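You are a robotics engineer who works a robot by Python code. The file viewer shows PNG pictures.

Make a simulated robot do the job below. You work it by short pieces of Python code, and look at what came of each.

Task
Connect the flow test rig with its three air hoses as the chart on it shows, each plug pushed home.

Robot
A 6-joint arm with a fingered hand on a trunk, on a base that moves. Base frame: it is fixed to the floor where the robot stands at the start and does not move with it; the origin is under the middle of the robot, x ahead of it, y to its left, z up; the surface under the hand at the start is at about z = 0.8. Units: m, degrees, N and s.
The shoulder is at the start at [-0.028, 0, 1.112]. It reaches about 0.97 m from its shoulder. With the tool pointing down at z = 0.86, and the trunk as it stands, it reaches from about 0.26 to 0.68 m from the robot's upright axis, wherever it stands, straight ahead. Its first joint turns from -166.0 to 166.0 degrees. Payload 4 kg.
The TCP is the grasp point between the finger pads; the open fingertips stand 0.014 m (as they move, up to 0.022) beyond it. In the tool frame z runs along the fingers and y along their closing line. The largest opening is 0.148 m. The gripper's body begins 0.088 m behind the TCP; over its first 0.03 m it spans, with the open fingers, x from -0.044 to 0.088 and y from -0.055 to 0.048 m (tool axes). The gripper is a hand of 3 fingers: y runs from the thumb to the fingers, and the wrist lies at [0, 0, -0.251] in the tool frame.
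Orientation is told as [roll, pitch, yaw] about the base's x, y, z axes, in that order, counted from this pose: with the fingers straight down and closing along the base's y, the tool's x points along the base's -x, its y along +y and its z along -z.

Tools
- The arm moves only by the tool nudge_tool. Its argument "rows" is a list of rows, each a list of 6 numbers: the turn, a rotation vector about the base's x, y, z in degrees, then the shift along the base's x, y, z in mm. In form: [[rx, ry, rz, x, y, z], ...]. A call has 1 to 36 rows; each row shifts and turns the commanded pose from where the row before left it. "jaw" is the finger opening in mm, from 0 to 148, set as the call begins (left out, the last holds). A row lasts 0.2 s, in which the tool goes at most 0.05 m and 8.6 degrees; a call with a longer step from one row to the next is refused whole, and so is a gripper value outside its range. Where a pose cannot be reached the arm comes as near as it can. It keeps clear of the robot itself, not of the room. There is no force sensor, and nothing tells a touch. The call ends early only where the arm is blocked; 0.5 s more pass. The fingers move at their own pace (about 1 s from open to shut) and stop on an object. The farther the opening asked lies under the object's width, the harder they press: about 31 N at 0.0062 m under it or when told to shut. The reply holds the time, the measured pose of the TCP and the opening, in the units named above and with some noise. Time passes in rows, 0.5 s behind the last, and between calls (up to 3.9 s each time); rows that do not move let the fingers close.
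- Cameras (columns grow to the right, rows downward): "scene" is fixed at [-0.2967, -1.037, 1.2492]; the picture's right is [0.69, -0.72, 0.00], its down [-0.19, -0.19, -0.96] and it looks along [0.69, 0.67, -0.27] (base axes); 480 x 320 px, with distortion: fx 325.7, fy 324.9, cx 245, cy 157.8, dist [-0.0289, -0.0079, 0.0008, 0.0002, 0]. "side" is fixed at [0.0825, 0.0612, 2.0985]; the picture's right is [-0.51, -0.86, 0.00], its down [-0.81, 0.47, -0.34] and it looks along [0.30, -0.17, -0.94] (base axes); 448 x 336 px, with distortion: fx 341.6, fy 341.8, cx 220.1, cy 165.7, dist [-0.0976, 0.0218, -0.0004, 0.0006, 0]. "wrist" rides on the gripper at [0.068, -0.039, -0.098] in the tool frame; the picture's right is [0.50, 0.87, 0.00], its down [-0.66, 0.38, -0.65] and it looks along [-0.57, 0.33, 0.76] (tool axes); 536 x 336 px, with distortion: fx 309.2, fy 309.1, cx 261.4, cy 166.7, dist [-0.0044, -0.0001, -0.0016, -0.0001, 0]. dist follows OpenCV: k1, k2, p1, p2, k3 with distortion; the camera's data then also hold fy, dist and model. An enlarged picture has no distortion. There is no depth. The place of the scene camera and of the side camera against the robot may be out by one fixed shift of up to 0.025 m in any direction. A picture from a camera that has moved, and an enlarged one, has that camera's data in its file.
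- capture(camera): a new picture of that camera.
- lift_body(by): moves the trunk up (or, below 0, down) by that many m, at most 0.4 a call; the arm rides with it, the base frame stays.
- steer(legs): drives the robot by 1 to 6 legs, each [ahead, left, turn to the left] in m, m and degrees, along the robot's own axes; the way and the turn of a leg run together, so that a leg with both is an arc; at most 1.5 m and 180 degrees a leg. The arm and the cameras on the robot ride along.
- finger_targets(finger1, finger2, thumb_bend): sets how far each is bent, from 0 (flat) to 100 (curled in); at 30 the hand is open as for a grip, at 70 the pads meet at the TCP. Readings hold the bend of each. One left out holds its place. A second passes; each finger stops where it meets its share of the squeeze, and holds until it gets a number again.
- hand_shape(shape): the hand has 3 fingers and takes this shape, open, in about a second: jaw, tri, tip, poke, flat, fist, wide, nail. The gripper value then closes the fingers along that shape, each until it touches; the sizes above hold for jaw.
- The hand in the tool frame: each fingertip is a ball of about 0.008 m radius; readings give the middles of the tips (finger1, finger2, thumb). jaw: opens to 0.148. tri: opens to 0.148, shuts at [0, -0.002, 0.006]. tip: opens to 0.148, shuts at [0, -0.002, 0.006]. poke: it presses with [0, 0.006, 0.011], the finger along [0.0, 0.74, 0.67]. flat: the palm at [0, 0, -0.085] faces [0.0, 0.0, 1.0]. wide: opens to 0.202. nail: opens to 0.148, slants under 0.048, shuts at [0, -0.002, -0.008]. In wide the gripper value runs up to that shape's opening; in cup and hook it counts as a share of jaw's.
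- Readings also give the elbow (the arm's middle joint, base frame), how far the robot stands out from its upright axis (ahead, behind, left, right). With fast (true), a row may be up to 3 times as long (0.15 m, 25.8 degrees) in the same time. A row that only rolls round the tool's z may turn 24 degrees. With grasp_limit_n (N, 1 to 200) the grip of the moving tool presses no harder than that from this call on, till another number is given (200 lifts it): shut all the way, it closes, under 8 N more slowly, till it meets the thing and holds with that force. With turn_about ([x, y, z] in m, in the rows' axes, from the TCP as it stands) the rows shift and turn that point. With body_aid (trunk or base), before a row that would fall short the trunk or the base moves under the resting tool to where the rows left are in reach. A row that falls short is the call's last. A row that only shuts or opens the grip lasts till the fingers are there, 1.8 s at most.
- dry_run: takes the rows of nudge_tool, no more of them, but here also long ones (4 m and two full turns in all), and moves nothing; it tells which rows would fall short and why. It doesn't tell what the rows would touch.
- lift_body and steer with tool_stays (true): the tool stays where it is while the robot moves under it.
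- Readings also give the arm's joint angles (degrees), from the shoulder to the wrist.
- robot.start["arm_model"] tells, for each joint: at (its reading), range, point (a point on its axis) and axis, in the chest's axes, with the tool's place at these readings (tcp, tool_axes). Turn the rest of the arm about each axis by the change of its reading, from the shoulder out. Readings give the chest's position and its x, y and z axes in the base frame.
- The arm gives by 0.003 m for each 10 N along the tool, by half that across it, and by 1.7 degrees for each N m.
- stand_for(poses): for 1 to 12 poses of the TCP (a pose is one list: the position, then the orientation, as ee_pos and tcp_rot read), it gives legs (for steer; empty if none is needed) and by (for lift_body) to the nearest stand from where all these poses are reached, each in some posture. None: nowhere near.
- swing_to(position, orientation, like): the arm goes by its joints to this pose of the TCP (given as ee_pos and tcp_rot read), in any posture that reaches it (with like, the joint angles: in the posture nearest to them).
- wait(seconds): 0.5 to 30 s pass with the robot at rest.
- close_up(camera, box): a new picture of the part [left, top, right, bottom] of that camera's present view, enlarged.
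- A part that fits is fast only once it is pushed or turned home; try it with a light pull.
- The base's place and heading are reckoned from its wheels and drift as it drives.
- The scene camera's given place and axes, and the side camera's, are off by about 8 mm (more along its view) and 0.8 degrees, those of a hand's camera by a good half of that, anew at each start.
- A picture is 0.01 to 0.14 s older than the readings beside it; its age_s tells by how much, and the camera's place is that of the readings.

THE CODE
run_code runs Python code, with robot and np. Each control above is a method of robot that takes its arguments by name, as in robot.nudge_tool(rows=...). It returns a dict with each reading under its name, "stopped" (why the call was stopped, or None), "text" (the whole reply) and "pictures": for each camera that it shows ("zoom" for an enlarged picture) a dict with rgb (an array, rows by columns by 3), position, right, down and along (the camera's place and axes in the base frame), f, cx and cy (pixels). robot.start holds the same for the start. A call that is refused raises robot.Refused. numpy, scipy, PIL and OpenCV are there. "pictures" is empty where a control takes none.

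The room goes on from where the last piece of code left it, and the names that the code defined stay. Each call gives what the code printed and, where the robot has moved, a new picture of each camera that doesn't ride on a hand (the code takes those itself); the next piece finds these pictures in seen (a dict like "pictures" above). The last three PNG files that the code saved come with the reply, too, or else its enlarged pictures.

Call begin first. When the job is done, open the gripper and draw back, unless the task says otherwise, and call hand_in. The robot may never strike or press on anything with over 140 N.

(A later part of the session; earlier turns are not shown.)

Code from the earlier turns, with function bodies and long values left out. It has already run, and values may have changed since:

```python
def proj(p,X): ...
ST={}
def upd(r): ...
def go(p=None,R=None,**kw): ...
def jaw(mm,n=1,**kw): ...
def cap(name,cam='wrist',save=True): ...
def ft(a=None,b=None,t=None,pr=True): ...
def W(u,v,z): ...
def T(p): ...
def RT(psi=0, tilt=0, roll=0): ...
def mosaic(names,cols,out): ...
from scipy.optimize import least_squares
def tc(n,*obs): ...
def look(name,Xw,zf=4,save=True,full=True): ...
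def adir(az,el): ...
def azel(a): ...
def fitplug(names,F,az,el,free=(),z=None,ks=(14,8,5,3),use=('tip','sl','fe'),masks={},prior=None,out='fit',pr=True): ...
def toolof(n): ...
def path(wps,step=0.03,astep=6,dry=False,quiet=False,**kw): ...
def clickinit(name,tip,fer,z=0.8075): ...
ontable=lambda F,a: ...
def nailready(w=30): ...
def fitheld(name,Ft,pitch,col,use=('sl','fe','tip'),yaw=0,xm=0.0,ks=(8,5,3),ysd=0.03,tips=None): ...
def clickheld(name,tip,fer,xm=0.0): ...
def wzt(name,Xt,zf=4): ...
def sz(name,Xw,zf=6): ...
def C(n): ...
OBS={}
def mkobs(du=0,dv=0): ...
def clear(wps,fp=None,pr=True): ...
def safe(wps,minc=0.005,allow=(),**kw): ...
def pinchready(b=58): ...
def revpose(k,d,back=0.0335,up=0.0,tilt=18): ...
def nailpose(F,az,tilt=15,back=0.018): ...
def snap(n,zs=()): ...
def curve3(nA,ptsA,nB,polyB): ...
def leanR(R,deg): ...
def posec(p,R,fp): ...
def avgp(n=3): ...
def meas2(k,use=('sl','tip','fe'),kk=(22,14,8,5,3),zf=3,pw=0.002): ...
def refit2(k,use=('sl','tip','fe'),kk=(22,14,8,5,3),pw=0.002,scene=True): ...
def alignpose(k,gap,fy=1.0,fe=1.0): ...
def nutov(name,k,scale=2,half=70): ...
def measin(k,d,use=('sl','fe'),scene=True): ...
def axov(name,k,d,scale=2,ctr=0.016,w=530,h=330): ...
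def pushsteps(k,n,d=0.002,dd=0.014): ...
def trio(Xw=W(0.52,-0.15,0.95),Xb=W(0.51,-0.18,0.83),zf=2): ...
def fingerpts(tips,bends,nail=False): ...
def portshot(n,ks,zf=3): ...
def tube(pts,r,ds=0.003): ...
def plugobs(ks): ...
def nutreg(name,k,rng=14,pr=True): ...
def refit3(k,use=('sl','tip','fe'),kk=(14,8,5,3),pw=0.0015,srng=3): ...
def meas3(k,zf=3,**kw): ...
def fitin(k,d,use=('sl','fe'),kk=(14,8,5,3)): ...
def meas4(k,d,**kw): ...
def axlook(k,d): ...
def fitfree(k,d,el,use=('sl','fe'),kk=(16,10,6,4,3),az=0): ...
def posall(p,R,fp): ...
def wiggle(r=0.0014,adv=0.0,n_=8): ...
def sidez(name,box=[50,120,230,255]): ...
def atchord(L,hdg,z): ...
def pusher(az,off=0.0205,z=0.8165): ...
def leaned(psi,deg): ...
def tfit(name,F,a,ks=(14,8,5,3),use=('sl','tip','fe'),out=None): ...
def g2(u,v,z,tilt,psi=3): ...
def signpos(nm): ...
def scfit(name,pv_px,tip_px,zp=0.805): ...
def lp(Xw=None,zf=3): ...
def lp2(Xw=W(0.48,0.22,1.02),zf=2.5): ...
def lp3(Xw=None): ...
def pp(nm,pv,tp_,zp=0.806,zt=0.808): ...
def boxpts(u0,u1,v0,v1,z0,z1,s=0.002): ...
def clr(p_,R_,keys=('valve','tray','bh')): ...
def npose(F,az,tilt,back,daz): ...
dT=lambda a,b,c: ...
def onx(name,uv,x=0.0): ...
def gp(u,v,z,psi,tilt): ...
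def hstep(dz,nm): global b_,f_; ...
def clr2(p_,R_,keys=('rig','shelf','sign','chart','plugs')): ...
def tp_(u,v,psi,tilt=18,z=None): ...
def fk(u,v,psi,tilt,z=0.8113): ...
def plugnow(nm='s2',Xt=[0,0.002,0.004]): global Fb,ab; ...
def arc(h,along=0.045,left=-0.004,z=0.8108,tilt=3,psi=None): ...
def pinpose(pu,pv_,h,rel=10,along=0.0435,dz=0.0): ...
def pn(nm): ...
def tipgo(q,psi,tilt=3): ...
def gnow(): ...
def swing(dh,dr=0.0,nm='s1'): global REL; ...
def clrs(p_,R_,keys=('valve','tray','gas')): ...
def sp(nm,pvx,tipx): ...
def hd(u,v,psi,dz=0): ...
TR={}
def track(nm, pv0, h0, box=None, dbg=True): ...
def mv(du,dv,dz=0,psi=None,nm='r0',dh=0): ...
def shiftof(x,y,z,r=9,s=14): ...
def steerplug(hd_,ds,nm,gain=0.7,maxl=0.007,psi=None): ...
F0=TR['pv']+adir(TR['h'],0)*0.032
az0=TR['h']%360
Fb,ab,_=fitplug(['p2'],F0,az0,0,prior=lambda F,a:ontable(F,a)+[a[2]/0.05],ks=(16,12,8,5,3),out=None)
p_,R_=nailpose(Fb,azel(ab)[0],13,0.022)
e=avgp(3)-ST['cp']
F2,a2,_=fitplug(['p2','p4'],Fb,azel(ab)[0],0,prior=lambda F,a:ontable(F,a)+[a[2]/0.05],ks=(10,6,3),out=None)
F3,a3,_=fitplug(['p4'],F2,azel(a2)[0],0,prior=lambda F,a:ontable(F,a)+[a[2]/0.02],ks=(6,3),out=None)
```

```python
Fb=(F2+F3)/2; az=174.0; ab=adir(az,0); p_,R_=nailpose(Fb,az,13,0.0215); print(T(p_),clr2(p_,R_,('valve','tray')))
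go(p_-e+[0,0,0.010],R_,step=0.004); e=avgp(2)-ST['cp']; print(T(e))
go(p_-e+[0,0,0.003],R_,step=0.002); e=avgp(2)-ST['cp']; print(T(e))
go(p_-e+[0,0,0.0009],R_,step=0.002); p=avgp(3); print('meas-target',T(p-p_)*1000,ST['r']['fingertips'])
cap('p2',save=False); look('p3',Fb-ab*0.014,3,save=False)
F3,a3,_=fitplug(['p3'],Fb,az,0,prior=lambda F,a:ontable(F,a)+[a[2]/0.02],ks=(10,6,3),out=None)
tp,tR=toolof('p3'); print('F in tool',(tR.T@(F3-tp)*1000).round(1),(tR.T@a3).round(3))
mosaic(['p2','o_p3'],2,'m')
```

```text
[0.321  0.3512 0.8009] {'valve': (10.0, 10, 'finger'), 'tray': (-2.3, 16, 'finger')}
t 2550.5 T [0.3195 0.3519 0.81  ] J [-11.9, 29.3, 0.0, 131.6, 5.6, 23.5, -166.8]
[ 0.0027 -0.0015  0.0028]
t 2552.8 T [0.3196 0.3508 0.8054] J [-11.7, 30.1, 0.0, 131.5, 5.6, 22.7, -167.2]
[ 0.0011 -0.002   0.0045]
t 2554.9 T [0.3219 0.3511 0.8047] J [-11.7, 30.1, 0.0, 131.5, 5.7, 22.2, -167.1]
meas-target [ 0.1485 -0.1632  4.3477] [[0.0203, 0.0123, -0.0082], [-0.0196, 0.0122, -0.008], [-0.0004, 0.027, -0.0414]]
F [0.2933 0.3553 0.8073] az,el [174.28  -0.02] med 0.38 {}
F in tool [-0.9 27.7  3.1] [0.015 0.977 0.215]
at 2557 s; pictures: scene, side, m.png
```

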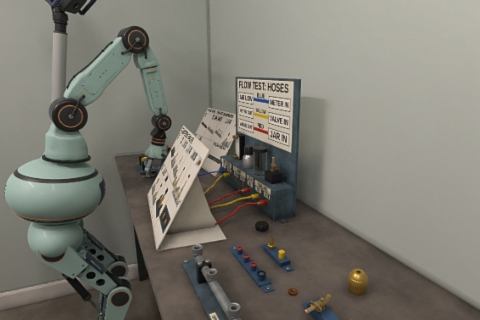

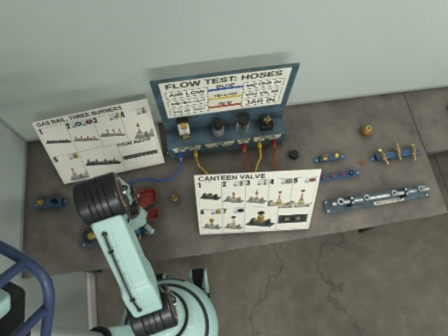

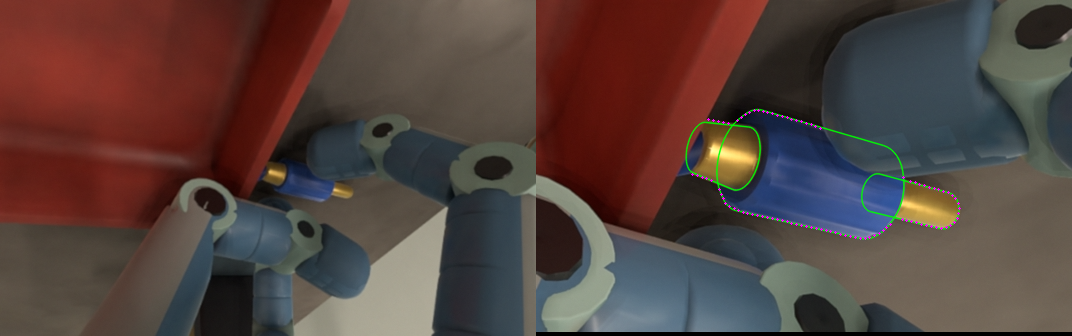

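```python
go(ST['cp']+[0,0,0.009],None,step=0.003); p=avgp(2); e=p-ST['cp']; print(T(e),T(p))
Fb=(Fb+F3*2)/3; p_,R_=nailpose(Fb,az,8,0.0215); print(T(p_))
go(p_-e+[0,0,0.006],R_,step=0.002,astep=1.5); e=avgp(2)-ST['cp']; print(T(e))
for dz in (0.004,0.002):
    go(p_-e+[0,0,dz],R_,step=0.002,quiet=True); p=avgp(2); print(dz,'meas-target',(T(p-p_)*1000).round(1),ST['r']['fingertips'][2])
cap('p2',save=False); look('p3',Fb-ab*0.014,3,save=False)
F3,a3,_=fitplug(['p3'],Fb,az,0,prior=lambda F,a:ontable(F,a)+[a[2]/0.02],ks=(10,6,3),out=None)
tp,tR=toolof('p3'); print('F in tool',(tR.T@(F3-tp)*1000).round(1),(tR.T@a3).round(3))
mosaic(['p2','o_p3'],2,'m')
```

```text
t 2557.6 T [0.3217 0.3504 0.8085] J [-11.5, 29.6, 0.0, 131.3, 5.5, 23.4, -167.2]
[ 0.0019 -0.0024  0.002 ] [0.3218 0.3508 0.8083]
[0.3216 0.3519 0.8017]
t 2559.9 T [0.3229 0.353  0.8077] J [-12.9, 28.1, 0.0, 134.9, 2.7, 16.5, -163.2]
[ 0.0031 -0.0015  0.0019]
0.004 meas-target [-2.2  0.6  5.2] [0.0006, 0.0284, -0.0382]
0.002 meas-target [-1.  -0.4  2.8] [-0.0002, 0.0288, -0.0373]
F [0.2918 0.3548 0.8074] az,el [173.88   0.13] med 0.25 {}
F in tool [-0.7 27.4  0.4] [0.006 0.99  0.138]
at 2564 s; pictures: scene, side, m.png
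```

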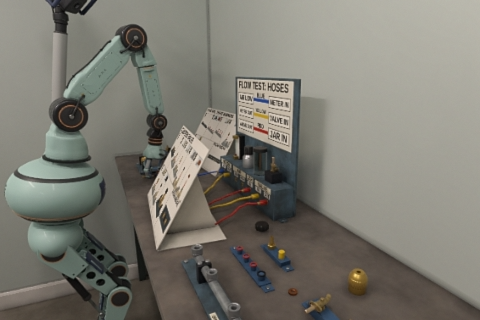

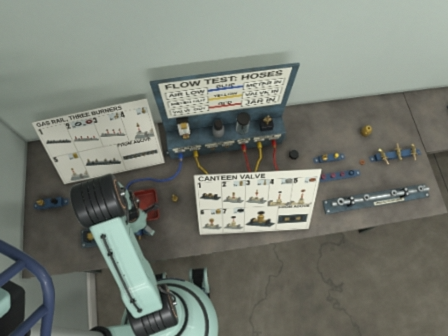

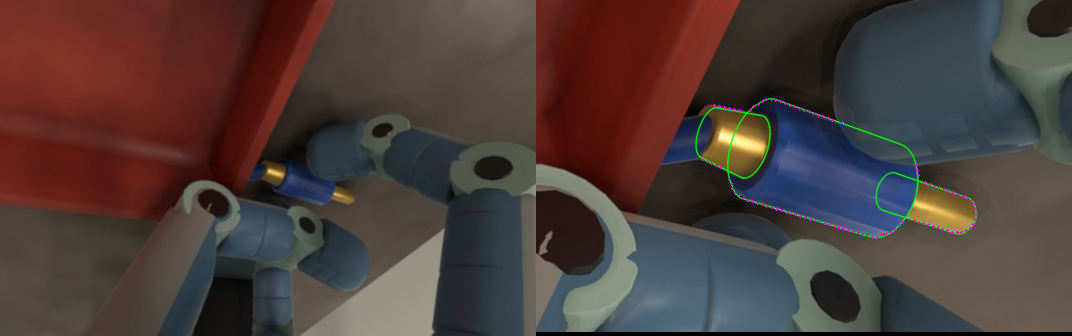

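```python
go(ST['cp']-[0,0,0.0008],None,step=0.002,quiet=True)
ft(84,84); print(T(ST['p'])); wzt('p3',[0,0.008,0.003],3)
c0=ST['cp'].copy(); path([(c0+dT(0,0,0.008),None),(c0+dT(0.0,0.003,0.016),None),(c0+dT(0.0,0.008,0.026),None)],step=0.002); upd(robot.wait(seconds=0.5)); print(ST['r']['fingertips'],ST['r']['bend'])
cap('p4',save=False); wzt('p5',[0,0.008,0.003],3); sidez('p7',[95,185,170,241]); mosaic(['p3','p4','p5','p7'],2,'m')
```

```text
(84, 84, None) 0.0336 [71.0, 70.0, 100.0] [[0.011, 0.004, 0.0005], [-0.0122, 0.0046, 0.0], [0.0005, 0.0276, -0.0411]] None
[0.3217 0.3505 0.808 ]
t 2569.1 T [0.3183 0.3592 0.8301] J [-14.1, 24.3, 0.0, 135.6, 2.2, 19.6, -161.4]
[[0.0107, 0.0037, 0.0005], [-0.0121, 0.0043, 0.0035], [0.0003, 0.0284, -0.0378]] [70.0, 68.0, 100.0]
at 2570 s; pictures: scene, side, m.png
```

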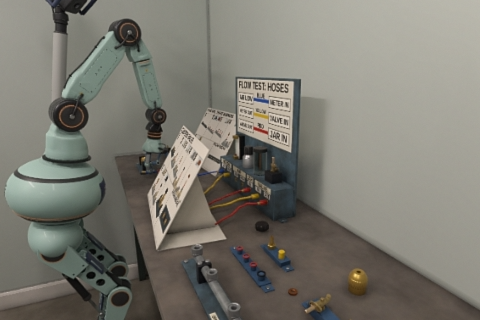

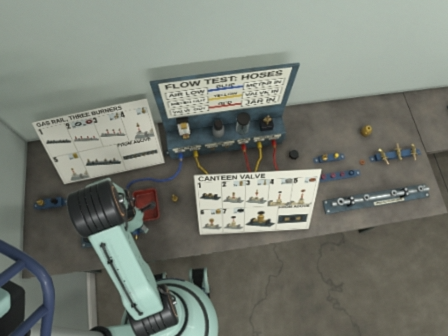

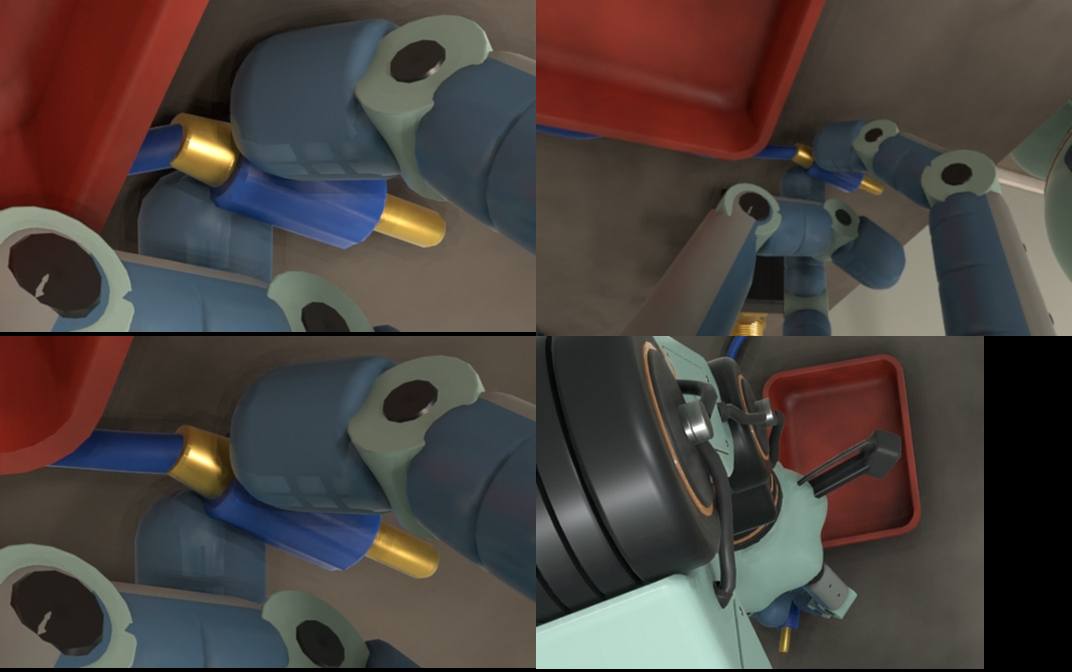

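```python
Ft,pt=clickheld('p5',(428,560-336),(184,455-336),-0.0007); print(Ft,pt)
tp,tR=toolof('p5')
tw=tc('tip',('p5',430,560-336),('p7',784-536,651-336)); print(tR.T@(tw-tp))
f_,b_=fitheld('p5',Ft,pt,'b',xm=-0.0007,ks=(8,5,3),ysd=0.06); mosaic(['o_p5'],1,'m')
```

```text
len 0.04591889069179154
[-0.0007  0.025   0.0068] 2.282300908125957
tip [0.2829 0.3583 0.833 ] [0.0019, 0.0019]
[0.0048 0.0366 0.0027]
held F [-1.2 25.1  7.2] pitch 2.8 yaw -1.7 | tips 21.3 behind front, plug 4.1 beyond tips az,el [171.9   5.2] tip [0.2785 0.3652 0.8284]
at 2570 s; pictures: m.png
```

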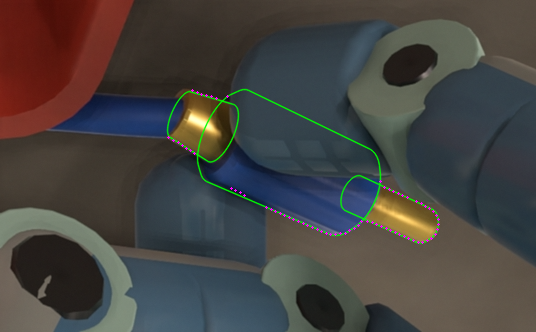

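```python
OBS['gas_old']=OBS['gas']; OBS.pop('gas_old')
G=f_-b_*0.0213; print(G)
safe([gp(0.325,0.375,0.86,172,8),gp(0.36,0.42,0.87,165,10),gp(0.395,0.475,0.85,150,16),gp(0.398,0.48,0.818,150,22)],step=0.008,astep=3,minc=0.004)
e=avgp(3)-ST['cp']; print(T(e),ST['r']['fingertips'])
cap('p4',save=False); wzt('p5',[0,0.008,0.003],3)
f_,b_=fitheld('p5',f_,np.degrees(np.arctan2(b_[2],b_[1])),'b',xm=-0.0007,ks=(8,5,3),yaw=-1.7,ysd=0.06)
sidez('p7',[60,120,220,240]); mosaic(['p4','o_p5','p7'],2,'m')
```

```text
[-0.0005  0.0038  0.0061]
clearance mm {'valve': (16, 'finger'), 'tray': (14, 'finger')}
every row is in reach
t 2575.7 T [0.4051 0.4746 0.8246] J [-18.5, 38.0, 0.0, 106.4, 20.2, 44.4, -147.3]
[ 0.0024 -0.0021  0.0026] [[0.0107, 0.0037, 0.0005], [-0.0121, 0.0043, 0.0035], [0.0003, 0.0284, -0.0378]]
held F [-1.5 25.   6.8] pitch 2.1 yaw -3.0 | tips 21.2 behind front, plug 4.1 beyond tips az,el [146.2  20.1] tip [0.3704 0.4979 0.8343]
at 2577 s; pictures: scene, side, m.png
```

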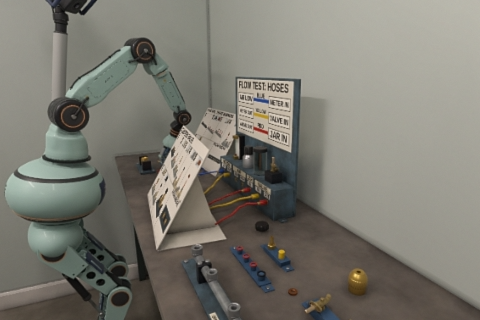

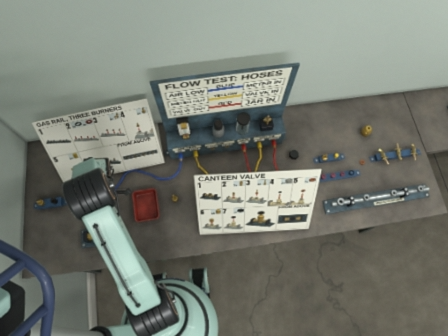

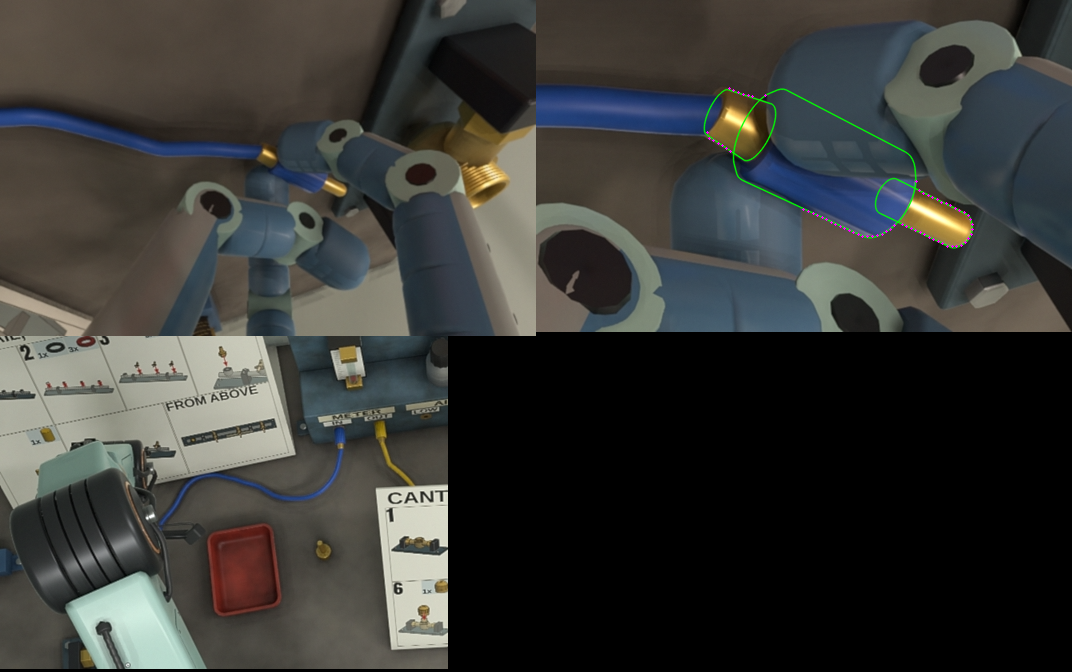

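```python
safe([(ST['cp']+dT(-0.006,0.018,0),None)],step=0.004,minc=0.004); e=avgp(2)-ST['cp']
def hstep(dz,nm,fw=0.0):
    global f_,b_
    hdg=ST['cR'][:,1]*[1,1,0]; hdg/=np.linalg.norm(hdg)
    go(ST['cp']+[0,0,dz]+hdg*fw,None,step=0.001,quiet=True); p=avgp(2); g=p+ST['R']@G
    print('G z %.4f lag'%g[2],(T(p-ST['cp']-e)*1000).round(1),ST['r']['fingertips'][:2])
    wzt(nm,[0,0.008,0.003],3); tips=np.array(ST['r']['fingertips'])
    f_,b_=fitheld(nm,f_,np.degrees(np.arctan2(b_[2],b_[1])),'b',xm=tips[:2,0].mean(),ks=(14,10,6,4,3),yaw=-2,ysd=0.05)
g=ST['cp']+e+ST['cR']@G; hstep(0.8095-g[2],'s0'); hstep(-0.002,'s1'); hstep(-0.002,'s2',0.001)
sidez('p7',[60,120,220,240]); mosaic(['o_s0','o_s1','o_s2','p7'],2,'m')
```

```text
clearance mm {'valve': (23, 'finger')}
every row is in reach
t 2578.5 T [0.3989 0.4931 0.8247] J [-20.7, 38.1, 0.0, 106.6, 20.7, 43.7, -145.7]
G z 0.8092 lag [-0.  -0.2 -0.3] [[0.0107, 0.0037, 0.0005], [-0.0121, 0.0043, 0.0035]]
held F [-1.6 24.9  6.8] pitch 1.9 yaw -3.3 | tips 21.0 behind front, plug 4.0 beyond tips az,el [146.1  20.3] tip [0.3653 0.5152 0.8219]
G z 0.8088 lag [ 0.1 -0.3  1.3] [[0.0107, 0.0037, 0.0005], [-0.0121, 0.0043, 0.0035]]
held F [-1.5 25.   6.8] pitch 2.0 yaw -3.1 | tips 21.2 behind front, plug 4.1 beyond tips az,el [146.3  20.1] tip [0.3633 0.5139 0.8219]
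G z 0.8084 lag [-0.5 -1.6  2.9] [[0.0107, 0.0037, 0.0005], [-0.0121, 0.0043, 0.0035]]
held F [-1.5 25.1  7.1] pitch 2.4 yaw -2.9 | tips 21.3 behind front, plug 4.2 beyond tips az,el [146.4  19.6] tip [0.3638 0.5148 0.8213]
at 2586 s; pictures: scene, side, m.png
```

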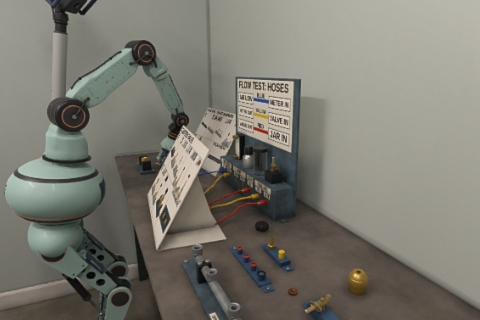

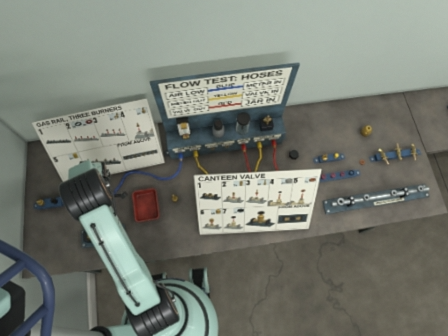

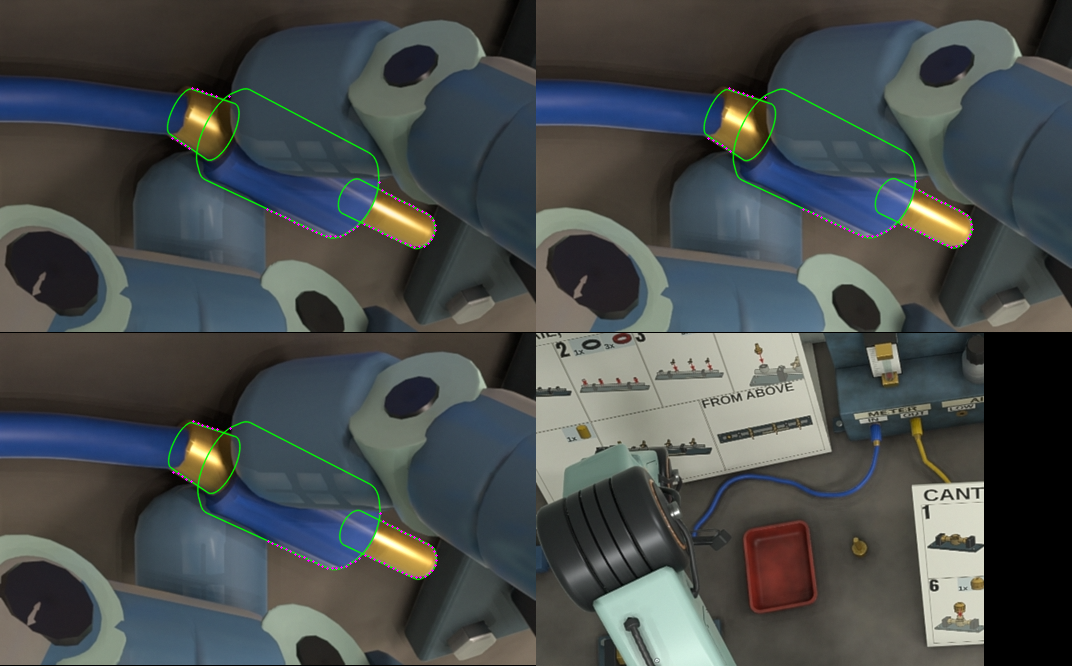

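```python
hstep(-0.001,'s0',0.002); hstep(0,'s1',0.0025); hstep(0,'s2',0.0025)
mosaic(['o_s0','o_s1','o_s2'],2,'m')
```

```text
G z 0.8075 lag [ 0.3 -1.6  3. ] [[0.0107, 0.0037, 0.0005], [-0.0116, 0.0026, 0.003]]
held F [-1.8 24.   7. ] pitch 4.4 yaw -4.7 | tips 21.2 behind front, plug 3.6 beyond tips az,el [144.4  17.6] tip [0.3646 0.5167 0.8199]
G z 0.8079 lag [ 2.2 -1.7  3.4] [[0.0107, 0.0037, 0.0005], [-0.0124, 0.0024, 0.0031]]
held F [-2.6 23.5  8. ] pitch 6.7 yaw -6.3 | tips 21.1 behind front, plug 3.8 beyond tips az,el [142.8  15.1] tip [0.362  0.5185 0.8175]
G z 0.8063 lag [ 1.6 -0.3  1.8] [[0.0107, 0.0037, 0.0005], [-0.0111, 0.0015, 0.0032]]
held F [-2.8 22.   8.5] pitch 11.3 yaw -9.1 | tips 20.5 behind front, plug 2.7 beyond tips az,el [140.   10.6] tip [0.3618 0.5206 0.8158]
at 2592 s; pictures: scene, side, m.png
```

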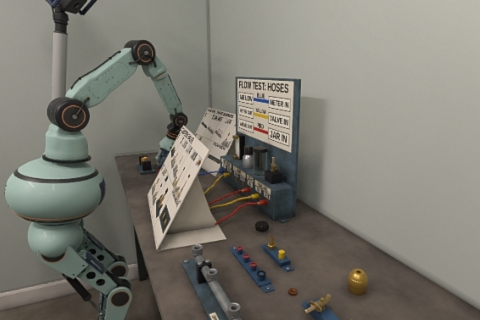

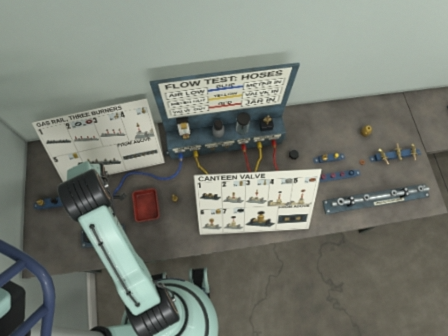

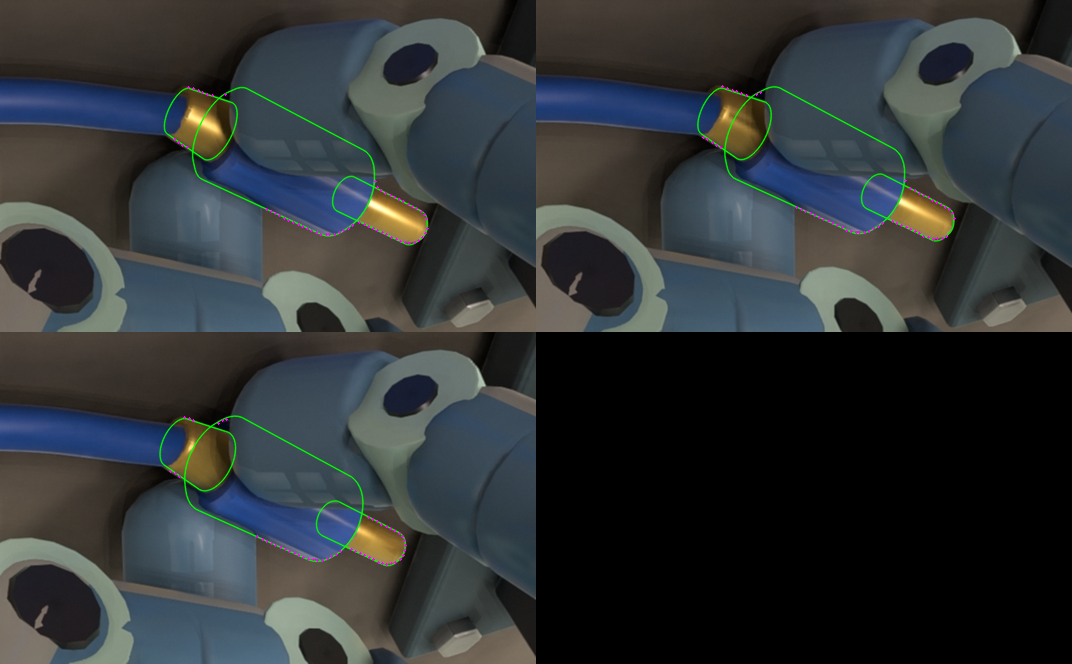

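```python
hdg=ST['cR'][:,1]*[1,1,0]; hdg/=np.linalg.norm(hdg)
path([(ST['cp']+[0,0,0.006]-hdg*0.001,None),(ST['cp']+[0,0,0.03],None)],step=0.002); upd(robot.wait(seconds=0.5)); tips=np.array(ST['r']['fingertips']); print(tips)
g=ST['cp']+ST['cR']@G; R=RT(150,12); go(g-R@G+dT(-0.004,0.0,0.02),R,step=0.006,astep=3); upd(robot.wait(seconds=0.5))
wzt('p5',[0,0.008,0.003],3); sz('p6',ST['p'],6)
f_,b_=fitheld('p5',f_,np.degrees(np.arctan2(b_[2],b_[1])),'b',xm=tips[:2,0].mean(),ks=(14,10,6,4,3),yaw=-6,ysd=0.08); mosaic(['o_p5','p6'],2,'m')
```

```text
t 2595.5 T [0.393  0.4983 0.8374] J [-21.7, 36.3, 0.0, 107.5, 20.3, 44.4, -144.0]
[[ 0.0097  0.0054  0.0005]
 [-0.0115  0.0001  0.006 ]
 [ 0.      0.028  -0.038 ]]
t 2597.3 T [0.3876 0.4971 0.8593] J [-26.1, 29.5, 0.0, 114.0, 11.0, 36.4, -132.5]
held F [ 0.1 20.   3. ] pitch -10.5 yaw 3.5 | tips 17.0 behind front, plug 2.9 beyond tips az,el [153.2  22.7] tip [0.3559 0.5152 0.8673]
at 2598 s; pictures: scene, side, m.png
```

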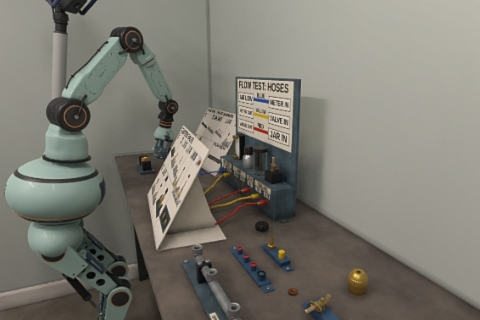

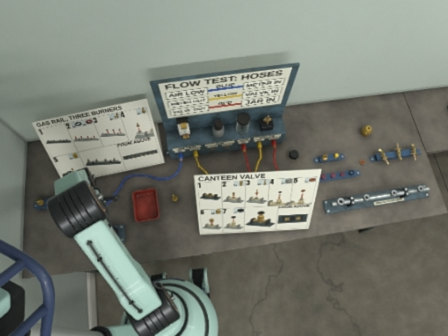

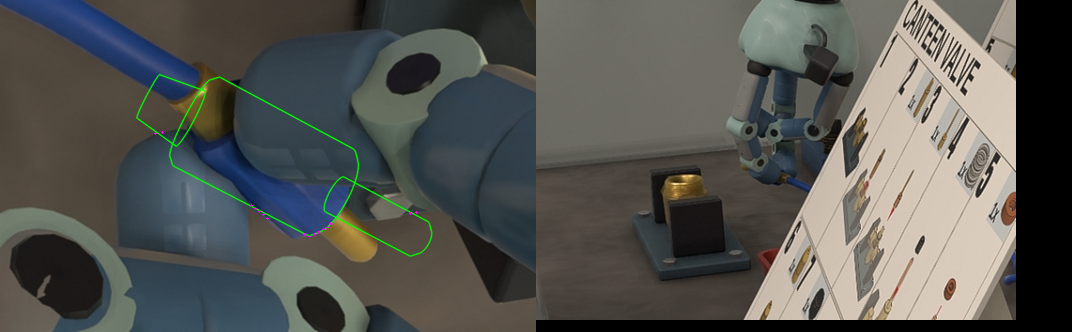

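```python
print(ST['r']['fingertips'],ST['r']['bend']); tp,tR=toolof('p5')
def fit2(name,tip,fer,seeds=((-25,10),(-15,10),(-25,0),(-35,15))):
    c=C(name); tp,tR=toolof(name); tips=np.array(ST['r']['fingertips']); m=tips[:2].mean(0); ln=tips[0]-tips[1]; ln/=np.linalg.norm(ln); best=None
    def un(x): b=np.array([np.sin(x[3])*np.cos(x[4]),np.cos(x[3])*np.cos(x[4]),np.sin(x[4])]); return x[:3],b
    def res(x):
        f,b=un(x); g=f+b*((m-f)@b); return np.r_[proj(c,tp+tR@(f+b*0.0148))-tip,proj(c,tp+tR@(f-b*0.032))-fer,(g-m)@ln/0.0002]
    for y,p in seeds:
        s=least_squares(res,[0,0.022,0.008,np.radians(y),np.radians(p)],x_scale=[1e-3]*3+[0.05]*2); print(s.x[:3].round(4),np.degrees(s.x[3:]).round(1),round(s.cost,2))
        if best is None or s.cost<best.cost-1e-3: best=s
    f,b=un(best.x)
    def prior(F,a):
        f=tR.T@(F-tp); b=tR.T@a; g=f+b*((m-f)@b); return [(g-m)@ln/0.0001]
    F,a,_=fitplug([name],tp+tR@f,*azel(tR@b),prior=prior,pr=False,out=None,ks=(10,6,4,3)); f=tR.T@(F-tp); b=tR.T@a
    print('F',(f*1000).round(1),'pitch %.1f yaw %.1f'%(np.degrees(np.arcsin(b[2])),np.degrees(np.arctan2(b[0],b[1]))),'fingers behind front',[round(float((f-t)@b)*1000,1) for t in tips[:2]],'radial',[round(float(np.linalg.norm(np.cross(t-f,b)))*1000,1) for t in tips[:2]],'off',((f+b*((m-f)@b)-m)*1000).round(1))
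    return f,b
f_,b_=fit2('p5',(364,248),(186,88)); mosaic(['o_p5'],1,'m')
```

```text
[[0.0097, 0.0054, 0.0005], [-0.0115, 0.0001, 0.006], [0.0, 0.028, -0.038]] [70.0, 69.0, 100.0]
[-0.0068  0.0218  0.0081] [-19.7   3.7] 0.0
[-0.0068  0.0218  0.0081] [-19.7   3.7] 0.0
[-0.0068  0.0218  0.0081] [-19.7   3.7] 0.0
[-0.0068  0.0218  0.0081] [-19.7   3.7] 0.0
F [-7.4 22.3  9.5] pitch 4.3 yaw -20.9 fingers behind front [22.5, 19.5] radial [12.3, 11.9] off [ 1.  -0.   4.7]
at 2598 s; pictures: m.png
```

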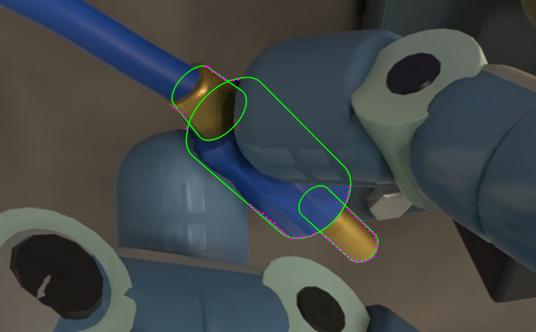

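```python
G=f_-b_*0.021; print(G)
wps=[gp(0.36,0.44,0.86,170,8),gp(0.335,0.385,0.848,178,5),gp(0.314,0.364,0.842,181,4),gp(0.313,0.362,0.818,181,4)]
clear(wps); path(wps,dry=True)
safe(wps,step=0.006,astep=3,minc=0.003); e=avgp(2)-ST['cp']; print(T(e),ST['r']['fingertips'])
cap('p4',save=False); wzt('p5',[0,0.008,0.003],3); sidez('p7',[95,185,170,241]); mosaic(['p4','p5','p7'],2,'m')
```

```text
[0.0001 0.0027 0.0079]
clearance mm {'valve': (2, 'finger'), 'tray': (14, 'finger')}
every row is in reach
clearance mm {'valve': (2, 'finger'), 'tray': (14, 'finger')}
Traceback (most recent call last):
  File "code476", line 4, in <module>
    safe(wps,step=0.006,astep=3,minc=0.003); e=avgp(2)-ST['cp']; print(T(e),ST['r']['fingertips'])
    ~~~~^^^^^^^^^^^^^^^^^^^^^^^^^^^^^^^^^^^
  File "code91", line 58, in safe
    if bad: raise RuntimeError('too near: %s'%bad)
            ^^^^^^^^^^^^^^^^^^^^^^^^^^^^^^^^^^^^^^
RuntimeError: too near: {'valve': (np.float64(0.0020662869686881476), 'finger')}
at 2598 s; pictures: scene, side
```

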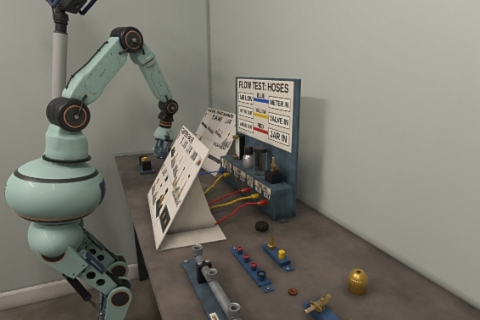

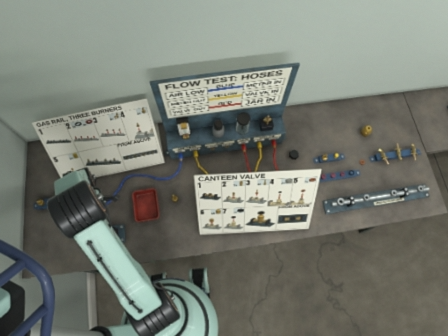

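```python
wps=[gp(0.378,0.44,0.862,168,8),gp(0.345,0.385,0.852,177,5),gp(0.314,0.364,0.844,180,4),gp(0.313,0.362,0.818,180,4)]
safe(wps,step=0.006,astep=3,minc=0.004); e=avgp(2)-ST['cp']; print(T(e),ST['r']['fingertips'])
cap('p4',save=False); wzt('p5',[0,0.008,0.003],3); sidez('p7',[95,185,170,241]); mosaic(['p4','p5','p7'],2,'m')
```

```text
clearance mm {'valve': (12, 'finger'), 'tray': (14, 'finger')}
every row is in reach
t 2604.9 T [0.3184 0.3625 0.8285] J [-16.2, 23.6, 0.0, 138.1, -4.7, 14.7, -158.6]
[0.002  0.0004 0.0031] [[0.0097, 0.0054, 0.0005], [-0.0111, -0.0015, 0.0065], [0.0, 0.028, -0.038]]
at 2606 s; pictures: scene, side, m.png
```

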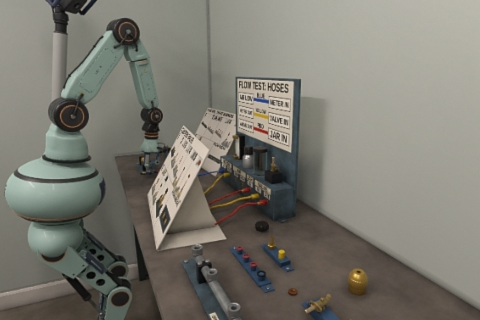

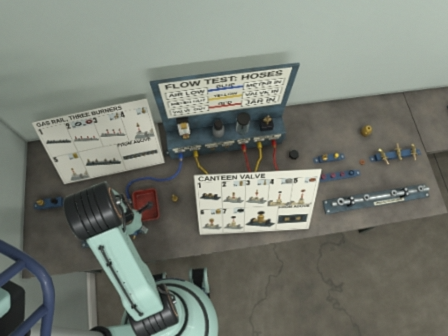

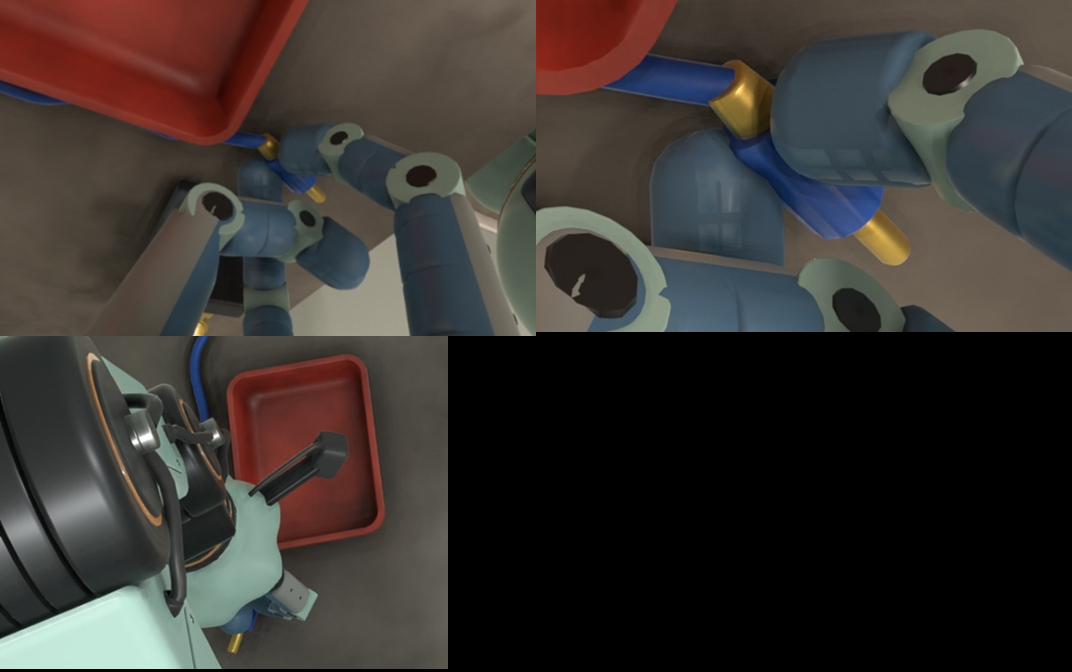

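```python
def gpe(u,v,z,psi,tilt): p_,R_=gp(u,v,z,psi,tilt); return p_-e,R_
safe([gpe(0.309,0.359,0.814,188,4),gpe(0.306,0.351,0.8095,190,4),gpe(0.306,0.350,0.8075,190,4)],step=0.002,astep=2,minc=0.001); p=avgp(1); print(T(p+ST['R']@G))
wzt('p5',[0,0.008,0.003],3); ft(63,63); upd(robot.wait(seconds=0.5)); wzt('p6',[0,0.008,0.003],3)
path([(ST['cp']+[0,0,0.02],None)],step=0.003); path([(ST['cp']+dT(0.03,0.01,0.05),RT(176,6))],step=0.015)
upd(robot.wait(seconds=1)); cap('p4',save=False); sidez('p7',[100,200,156,242]); mosaic(['p5','p6','p4','p7'],2,'m')
```

```text
clearance mm {'valve': (22, 'finger'), 'tray': (15, 'finger')}
every row is in reach
t 2608.4 T [0.3081 0.3498 0.8155] J [-15.1, 25.3, 0.0, 140.1, -9.5, 11.1, -165.1]
[0.3047 0.349  0.8077]
(63, 63, None) 0.0365 [63.0, 63.0, 100.0] [[0.0188, 0.0109, 0.0058], [-0.0168, 0.0117, 0.0062], [0.0, 0.029, -0.0384]] None
t 2612.5 T [0.3089 0.3491 0.8336] J [-15.2, 21.9, 0.0, 140.3, -7.5, 14.3, -167.0]
t 2613.6 T [0.3402 0.3605 0.8827] J [-14.7, 16.1, 0.0, 133.6, -0.7, 28.2, -160.3]
at 2615 s; pictures: scene, side, m.png
```

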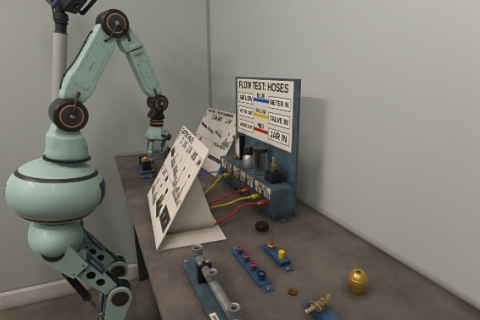

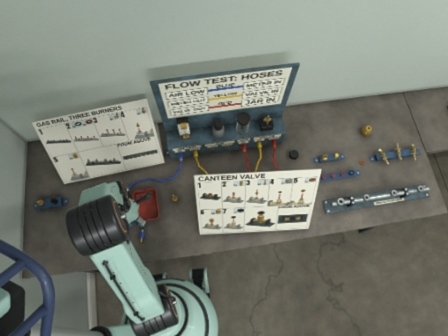

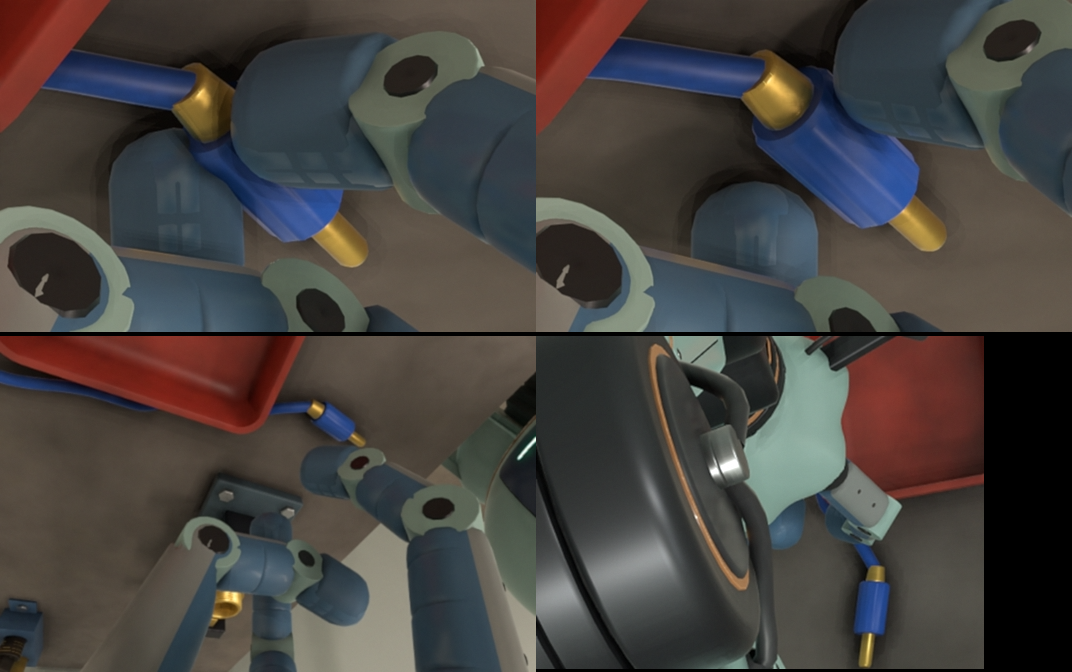

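```python
F0,az0=clickinit('p4',(364,443-336),(311,406-336)); print(T(F0),az0)
safe([(ST['cp']+[0,0,0.025],RT(168,8))],step=0.015); nailready(31)
cap('p1',save=False); look('p2',F0-adir(az0,0)*0.01,4,save=False)
Fb,ab,_=fitplug(['p2'],F0,az0,0,prior=lambda F,a:ontable(F,a)+[a[2]/0.05],ks=(16,12,8,5,3),out=None); az=azel(ab)[0]
for tilt in (3,6,9,12,15):
    p_,R_=nailpose(Fb,az,tilt,0.019); print(tilt,T(p_),clr2(p_,R_,('valve','tray'))); 
for tilt in (4,10):
    p_,R_=nailpose(Fb,az,tilt,0.019); path([(p_+[0,0,0.05],R_),(p_,R_)],dry=True)
mosaic(['p1','o_p2'],2,'m')
```

```text
[0.2808 0.3484 0.8075] 170.29222453211705
every row is in reach
t 2615.4 T [0.3379 0.3609 0.9086] J [-13.7, 12.8, 0.0, 132.4, 2.4, 34.0, -156.0]
[67.0, 67.0, 100.0] [[0.0196, 0.0121, -0.0077], [-0.0197, 0.0114, -0.0079], [0.0007, 0.0288, -0.0377]]
F [0.2807 0.3484 0.8073] az,el [169.71  -0.13] med 0.33 {}
3 [0.3069 0.3436 0.8026] {'valve': (15.4, 10, 'finger'), 'tray': (7.3, 17, 'finger')}
6 [0.3064 0.3437 0.8021] {'valve': (15.6, 10, 'finger'), 'tray': (5.3, 17, 'finger')}
9 [0.306  0.3438 0.8015] {'valve': (16.0, 10, 'finger'), 'tray': (3.2, 17, 'finger')}
12 [0.3055 0.3439 0.801 ] {'valve': (16.3, 10, 'finger'), 'tray': (1.2, 17, 'finger')}
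15 [0.305  0.344  0.8006] {'valve': (16.6, 10, 'finger'), 'tray': (-0.7, 17, 'finger')}
every row is in reach
every row is in reach
at 2623 s; pictures: scene, side, m.png
```

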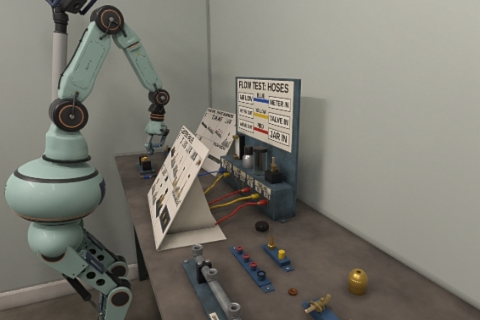

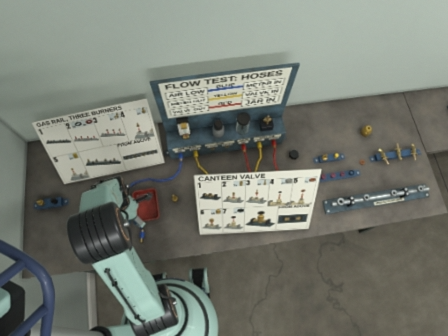

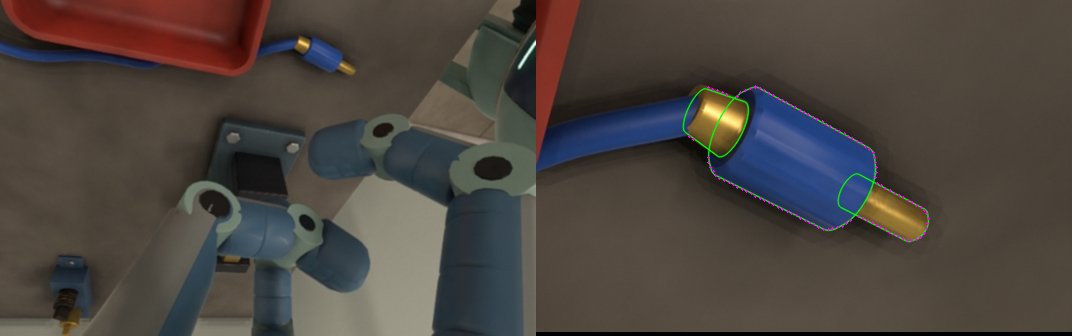

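```python
TL,BK=12,0.018
p_,R_=nailpose(Fb,az,TL,BK)
safe([(p_+[0,0,0.06],R_),(p_+[0,0,0.018],R_)],minc=0.003,step=0.012); e=avgp(2)-ST['cp']; print('e',T(e))
go(p_-e+[0,0,0.007],R_,step=0.003); e=avgp(2)-ST['cp']; print(T(e))
look('p3',Fb-ab*0.014,3,save=False); F3,a3,_=fitplug(['p3'],Fb,az,0,prior=lambda F,a:ontable(F,a)+[a[2]/0.02],ks=(10,6,3),out=None)
Fb=(Fb+2*F3)/3; p_,R_=nailpose(Fb,az,TL,BK)
for dz in (0.003,0.0006):
    go(p_-e+[0,0,dz],R_,step=0.002,quiet=True); p=avgp(2); print(dz,'meas-target',(T(p-p_)*1000).round(1),ST['r']['fingertips'][2])
cap('p2',save=False); look('p4',Fb-ab*0.014,3,save=False)
F3,a3,_=fitplug(['p4'],Fb,az,0,prior=lambda F,a:ontable(F,a)+[a[2]/0.02],ks=(10,6,3),out=None)
tp,tR=toolof('p4'); print('F in tool',(tR.T@(F3-tp)*1000).round(1),(tR.T@a3).round(3))
mosaic(['o_p3','p2','o_p4'],2,'m')
```

```text
clearance mm {'valve': (16, 'finger'), 'tray': (19, 'finger')}
every row is in reach
t 2624.9 T [0.3069 0.3415 0.8221] J [-10.7, 26.1, 0.0, 135.5, 7.2, 21.8, -165.5]
e [ 0.0021 -0.0026  0.0034]
t 2627.3 T [0.3046 0.3451 0.8068] J [-10.9, 28.7, 0.0, 135.2, 8.1, 19.5, -166.2]
[ 0.0023 -0.0015  0.0023]
F [0.2809 0.3477 0.8074] az,el [169.68   0.29] med 0.16 {}
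0.003 meas-target [-0.4  0.4  2.3] [-0.0005, 0.0272, -0.0381]
0.0006 meas-target [-0.5  0.9  1.7] [-0.0001, 0.0286, -0.0377]
F [0.2803 0.3485 0.8076] az,el [170.55   0.76] med 0.3 {}
F in tool [-0.3 23.9  0.6] [0.021 0.98  0.198]
at 2631 s; pictures: scene, side, m.png
```

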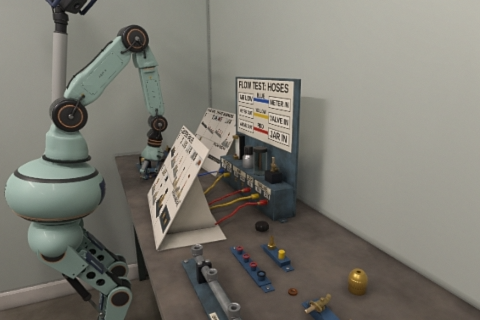

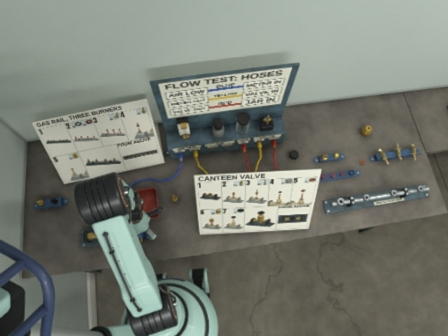

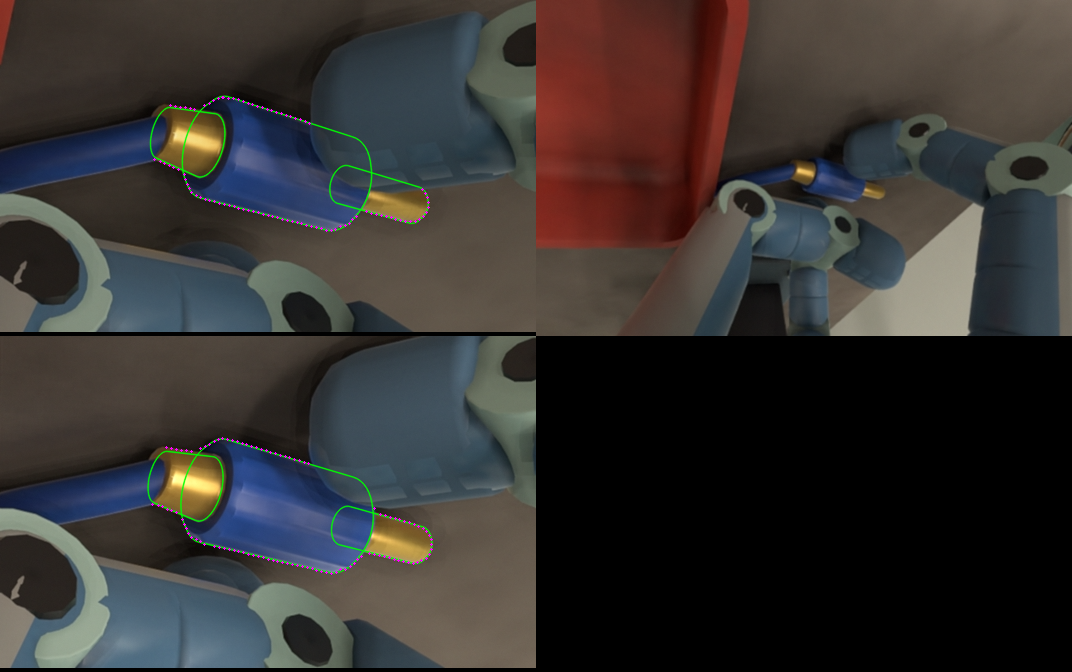

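```python
go(ST['cp']-[0,0,0.0013]-ab*0.0008,None,step=0.002,quiet=True); p=avgp(2); print('meas-target',(T(p-p_)*1000).round(1),ST['r']['fingertips'])
ft(84,84); print(T(ST['p'])); wzt('p3',[0,0.008,0.003],3)
c0=ST['cp'].copy(); path([(c0+dT(0,0,0.008),None),(c0+dT(0.0,0.003,0.016),None),(c0+dT(0.001,0.009,0.026),None)],step=0.002); upd(robot.wait(seconds=0.5)); print(ST['r']['fingertips'],ST['r']['bend'])
cap('p4',save=False); wzt('p5',[0,0.008,0.003],3); sidez('p7',[95,195,170,251]); mosaic(['p3','p4','p5','p7'],2,'m')
```

```text
meas-target [ 0.4 -0.1 -0.6] [[0.0196, 0.0121, -0.0077], [-0.0197, 0.0114, -0.0079], [0.0006, 0.0285, -0.0385]]
(84, 84, None) 0.0324 [70.0, 70.0, 100.0] [[0.0124, 0.0056, 0.0], [-0.0122, 0.0053, 0.0008], [0.0001, 0.0289, -0.04]] None
[0.3057 0.3437 0.808 ]
t 2637.4 T [0.3064 0.3532 0.8259] J [-12.4, 25.4, 0.0, 135.3, 7.1, 22.6, -163.7]
[[0.0132, 0.0037, 0.0021], [-0.0113, 0.0042, 0.002], [-0.0001, 0.0269, -0.0395]] [69.0, 70.0, 100.0]
at 2638 s; pictures: scene, side, m.png
```

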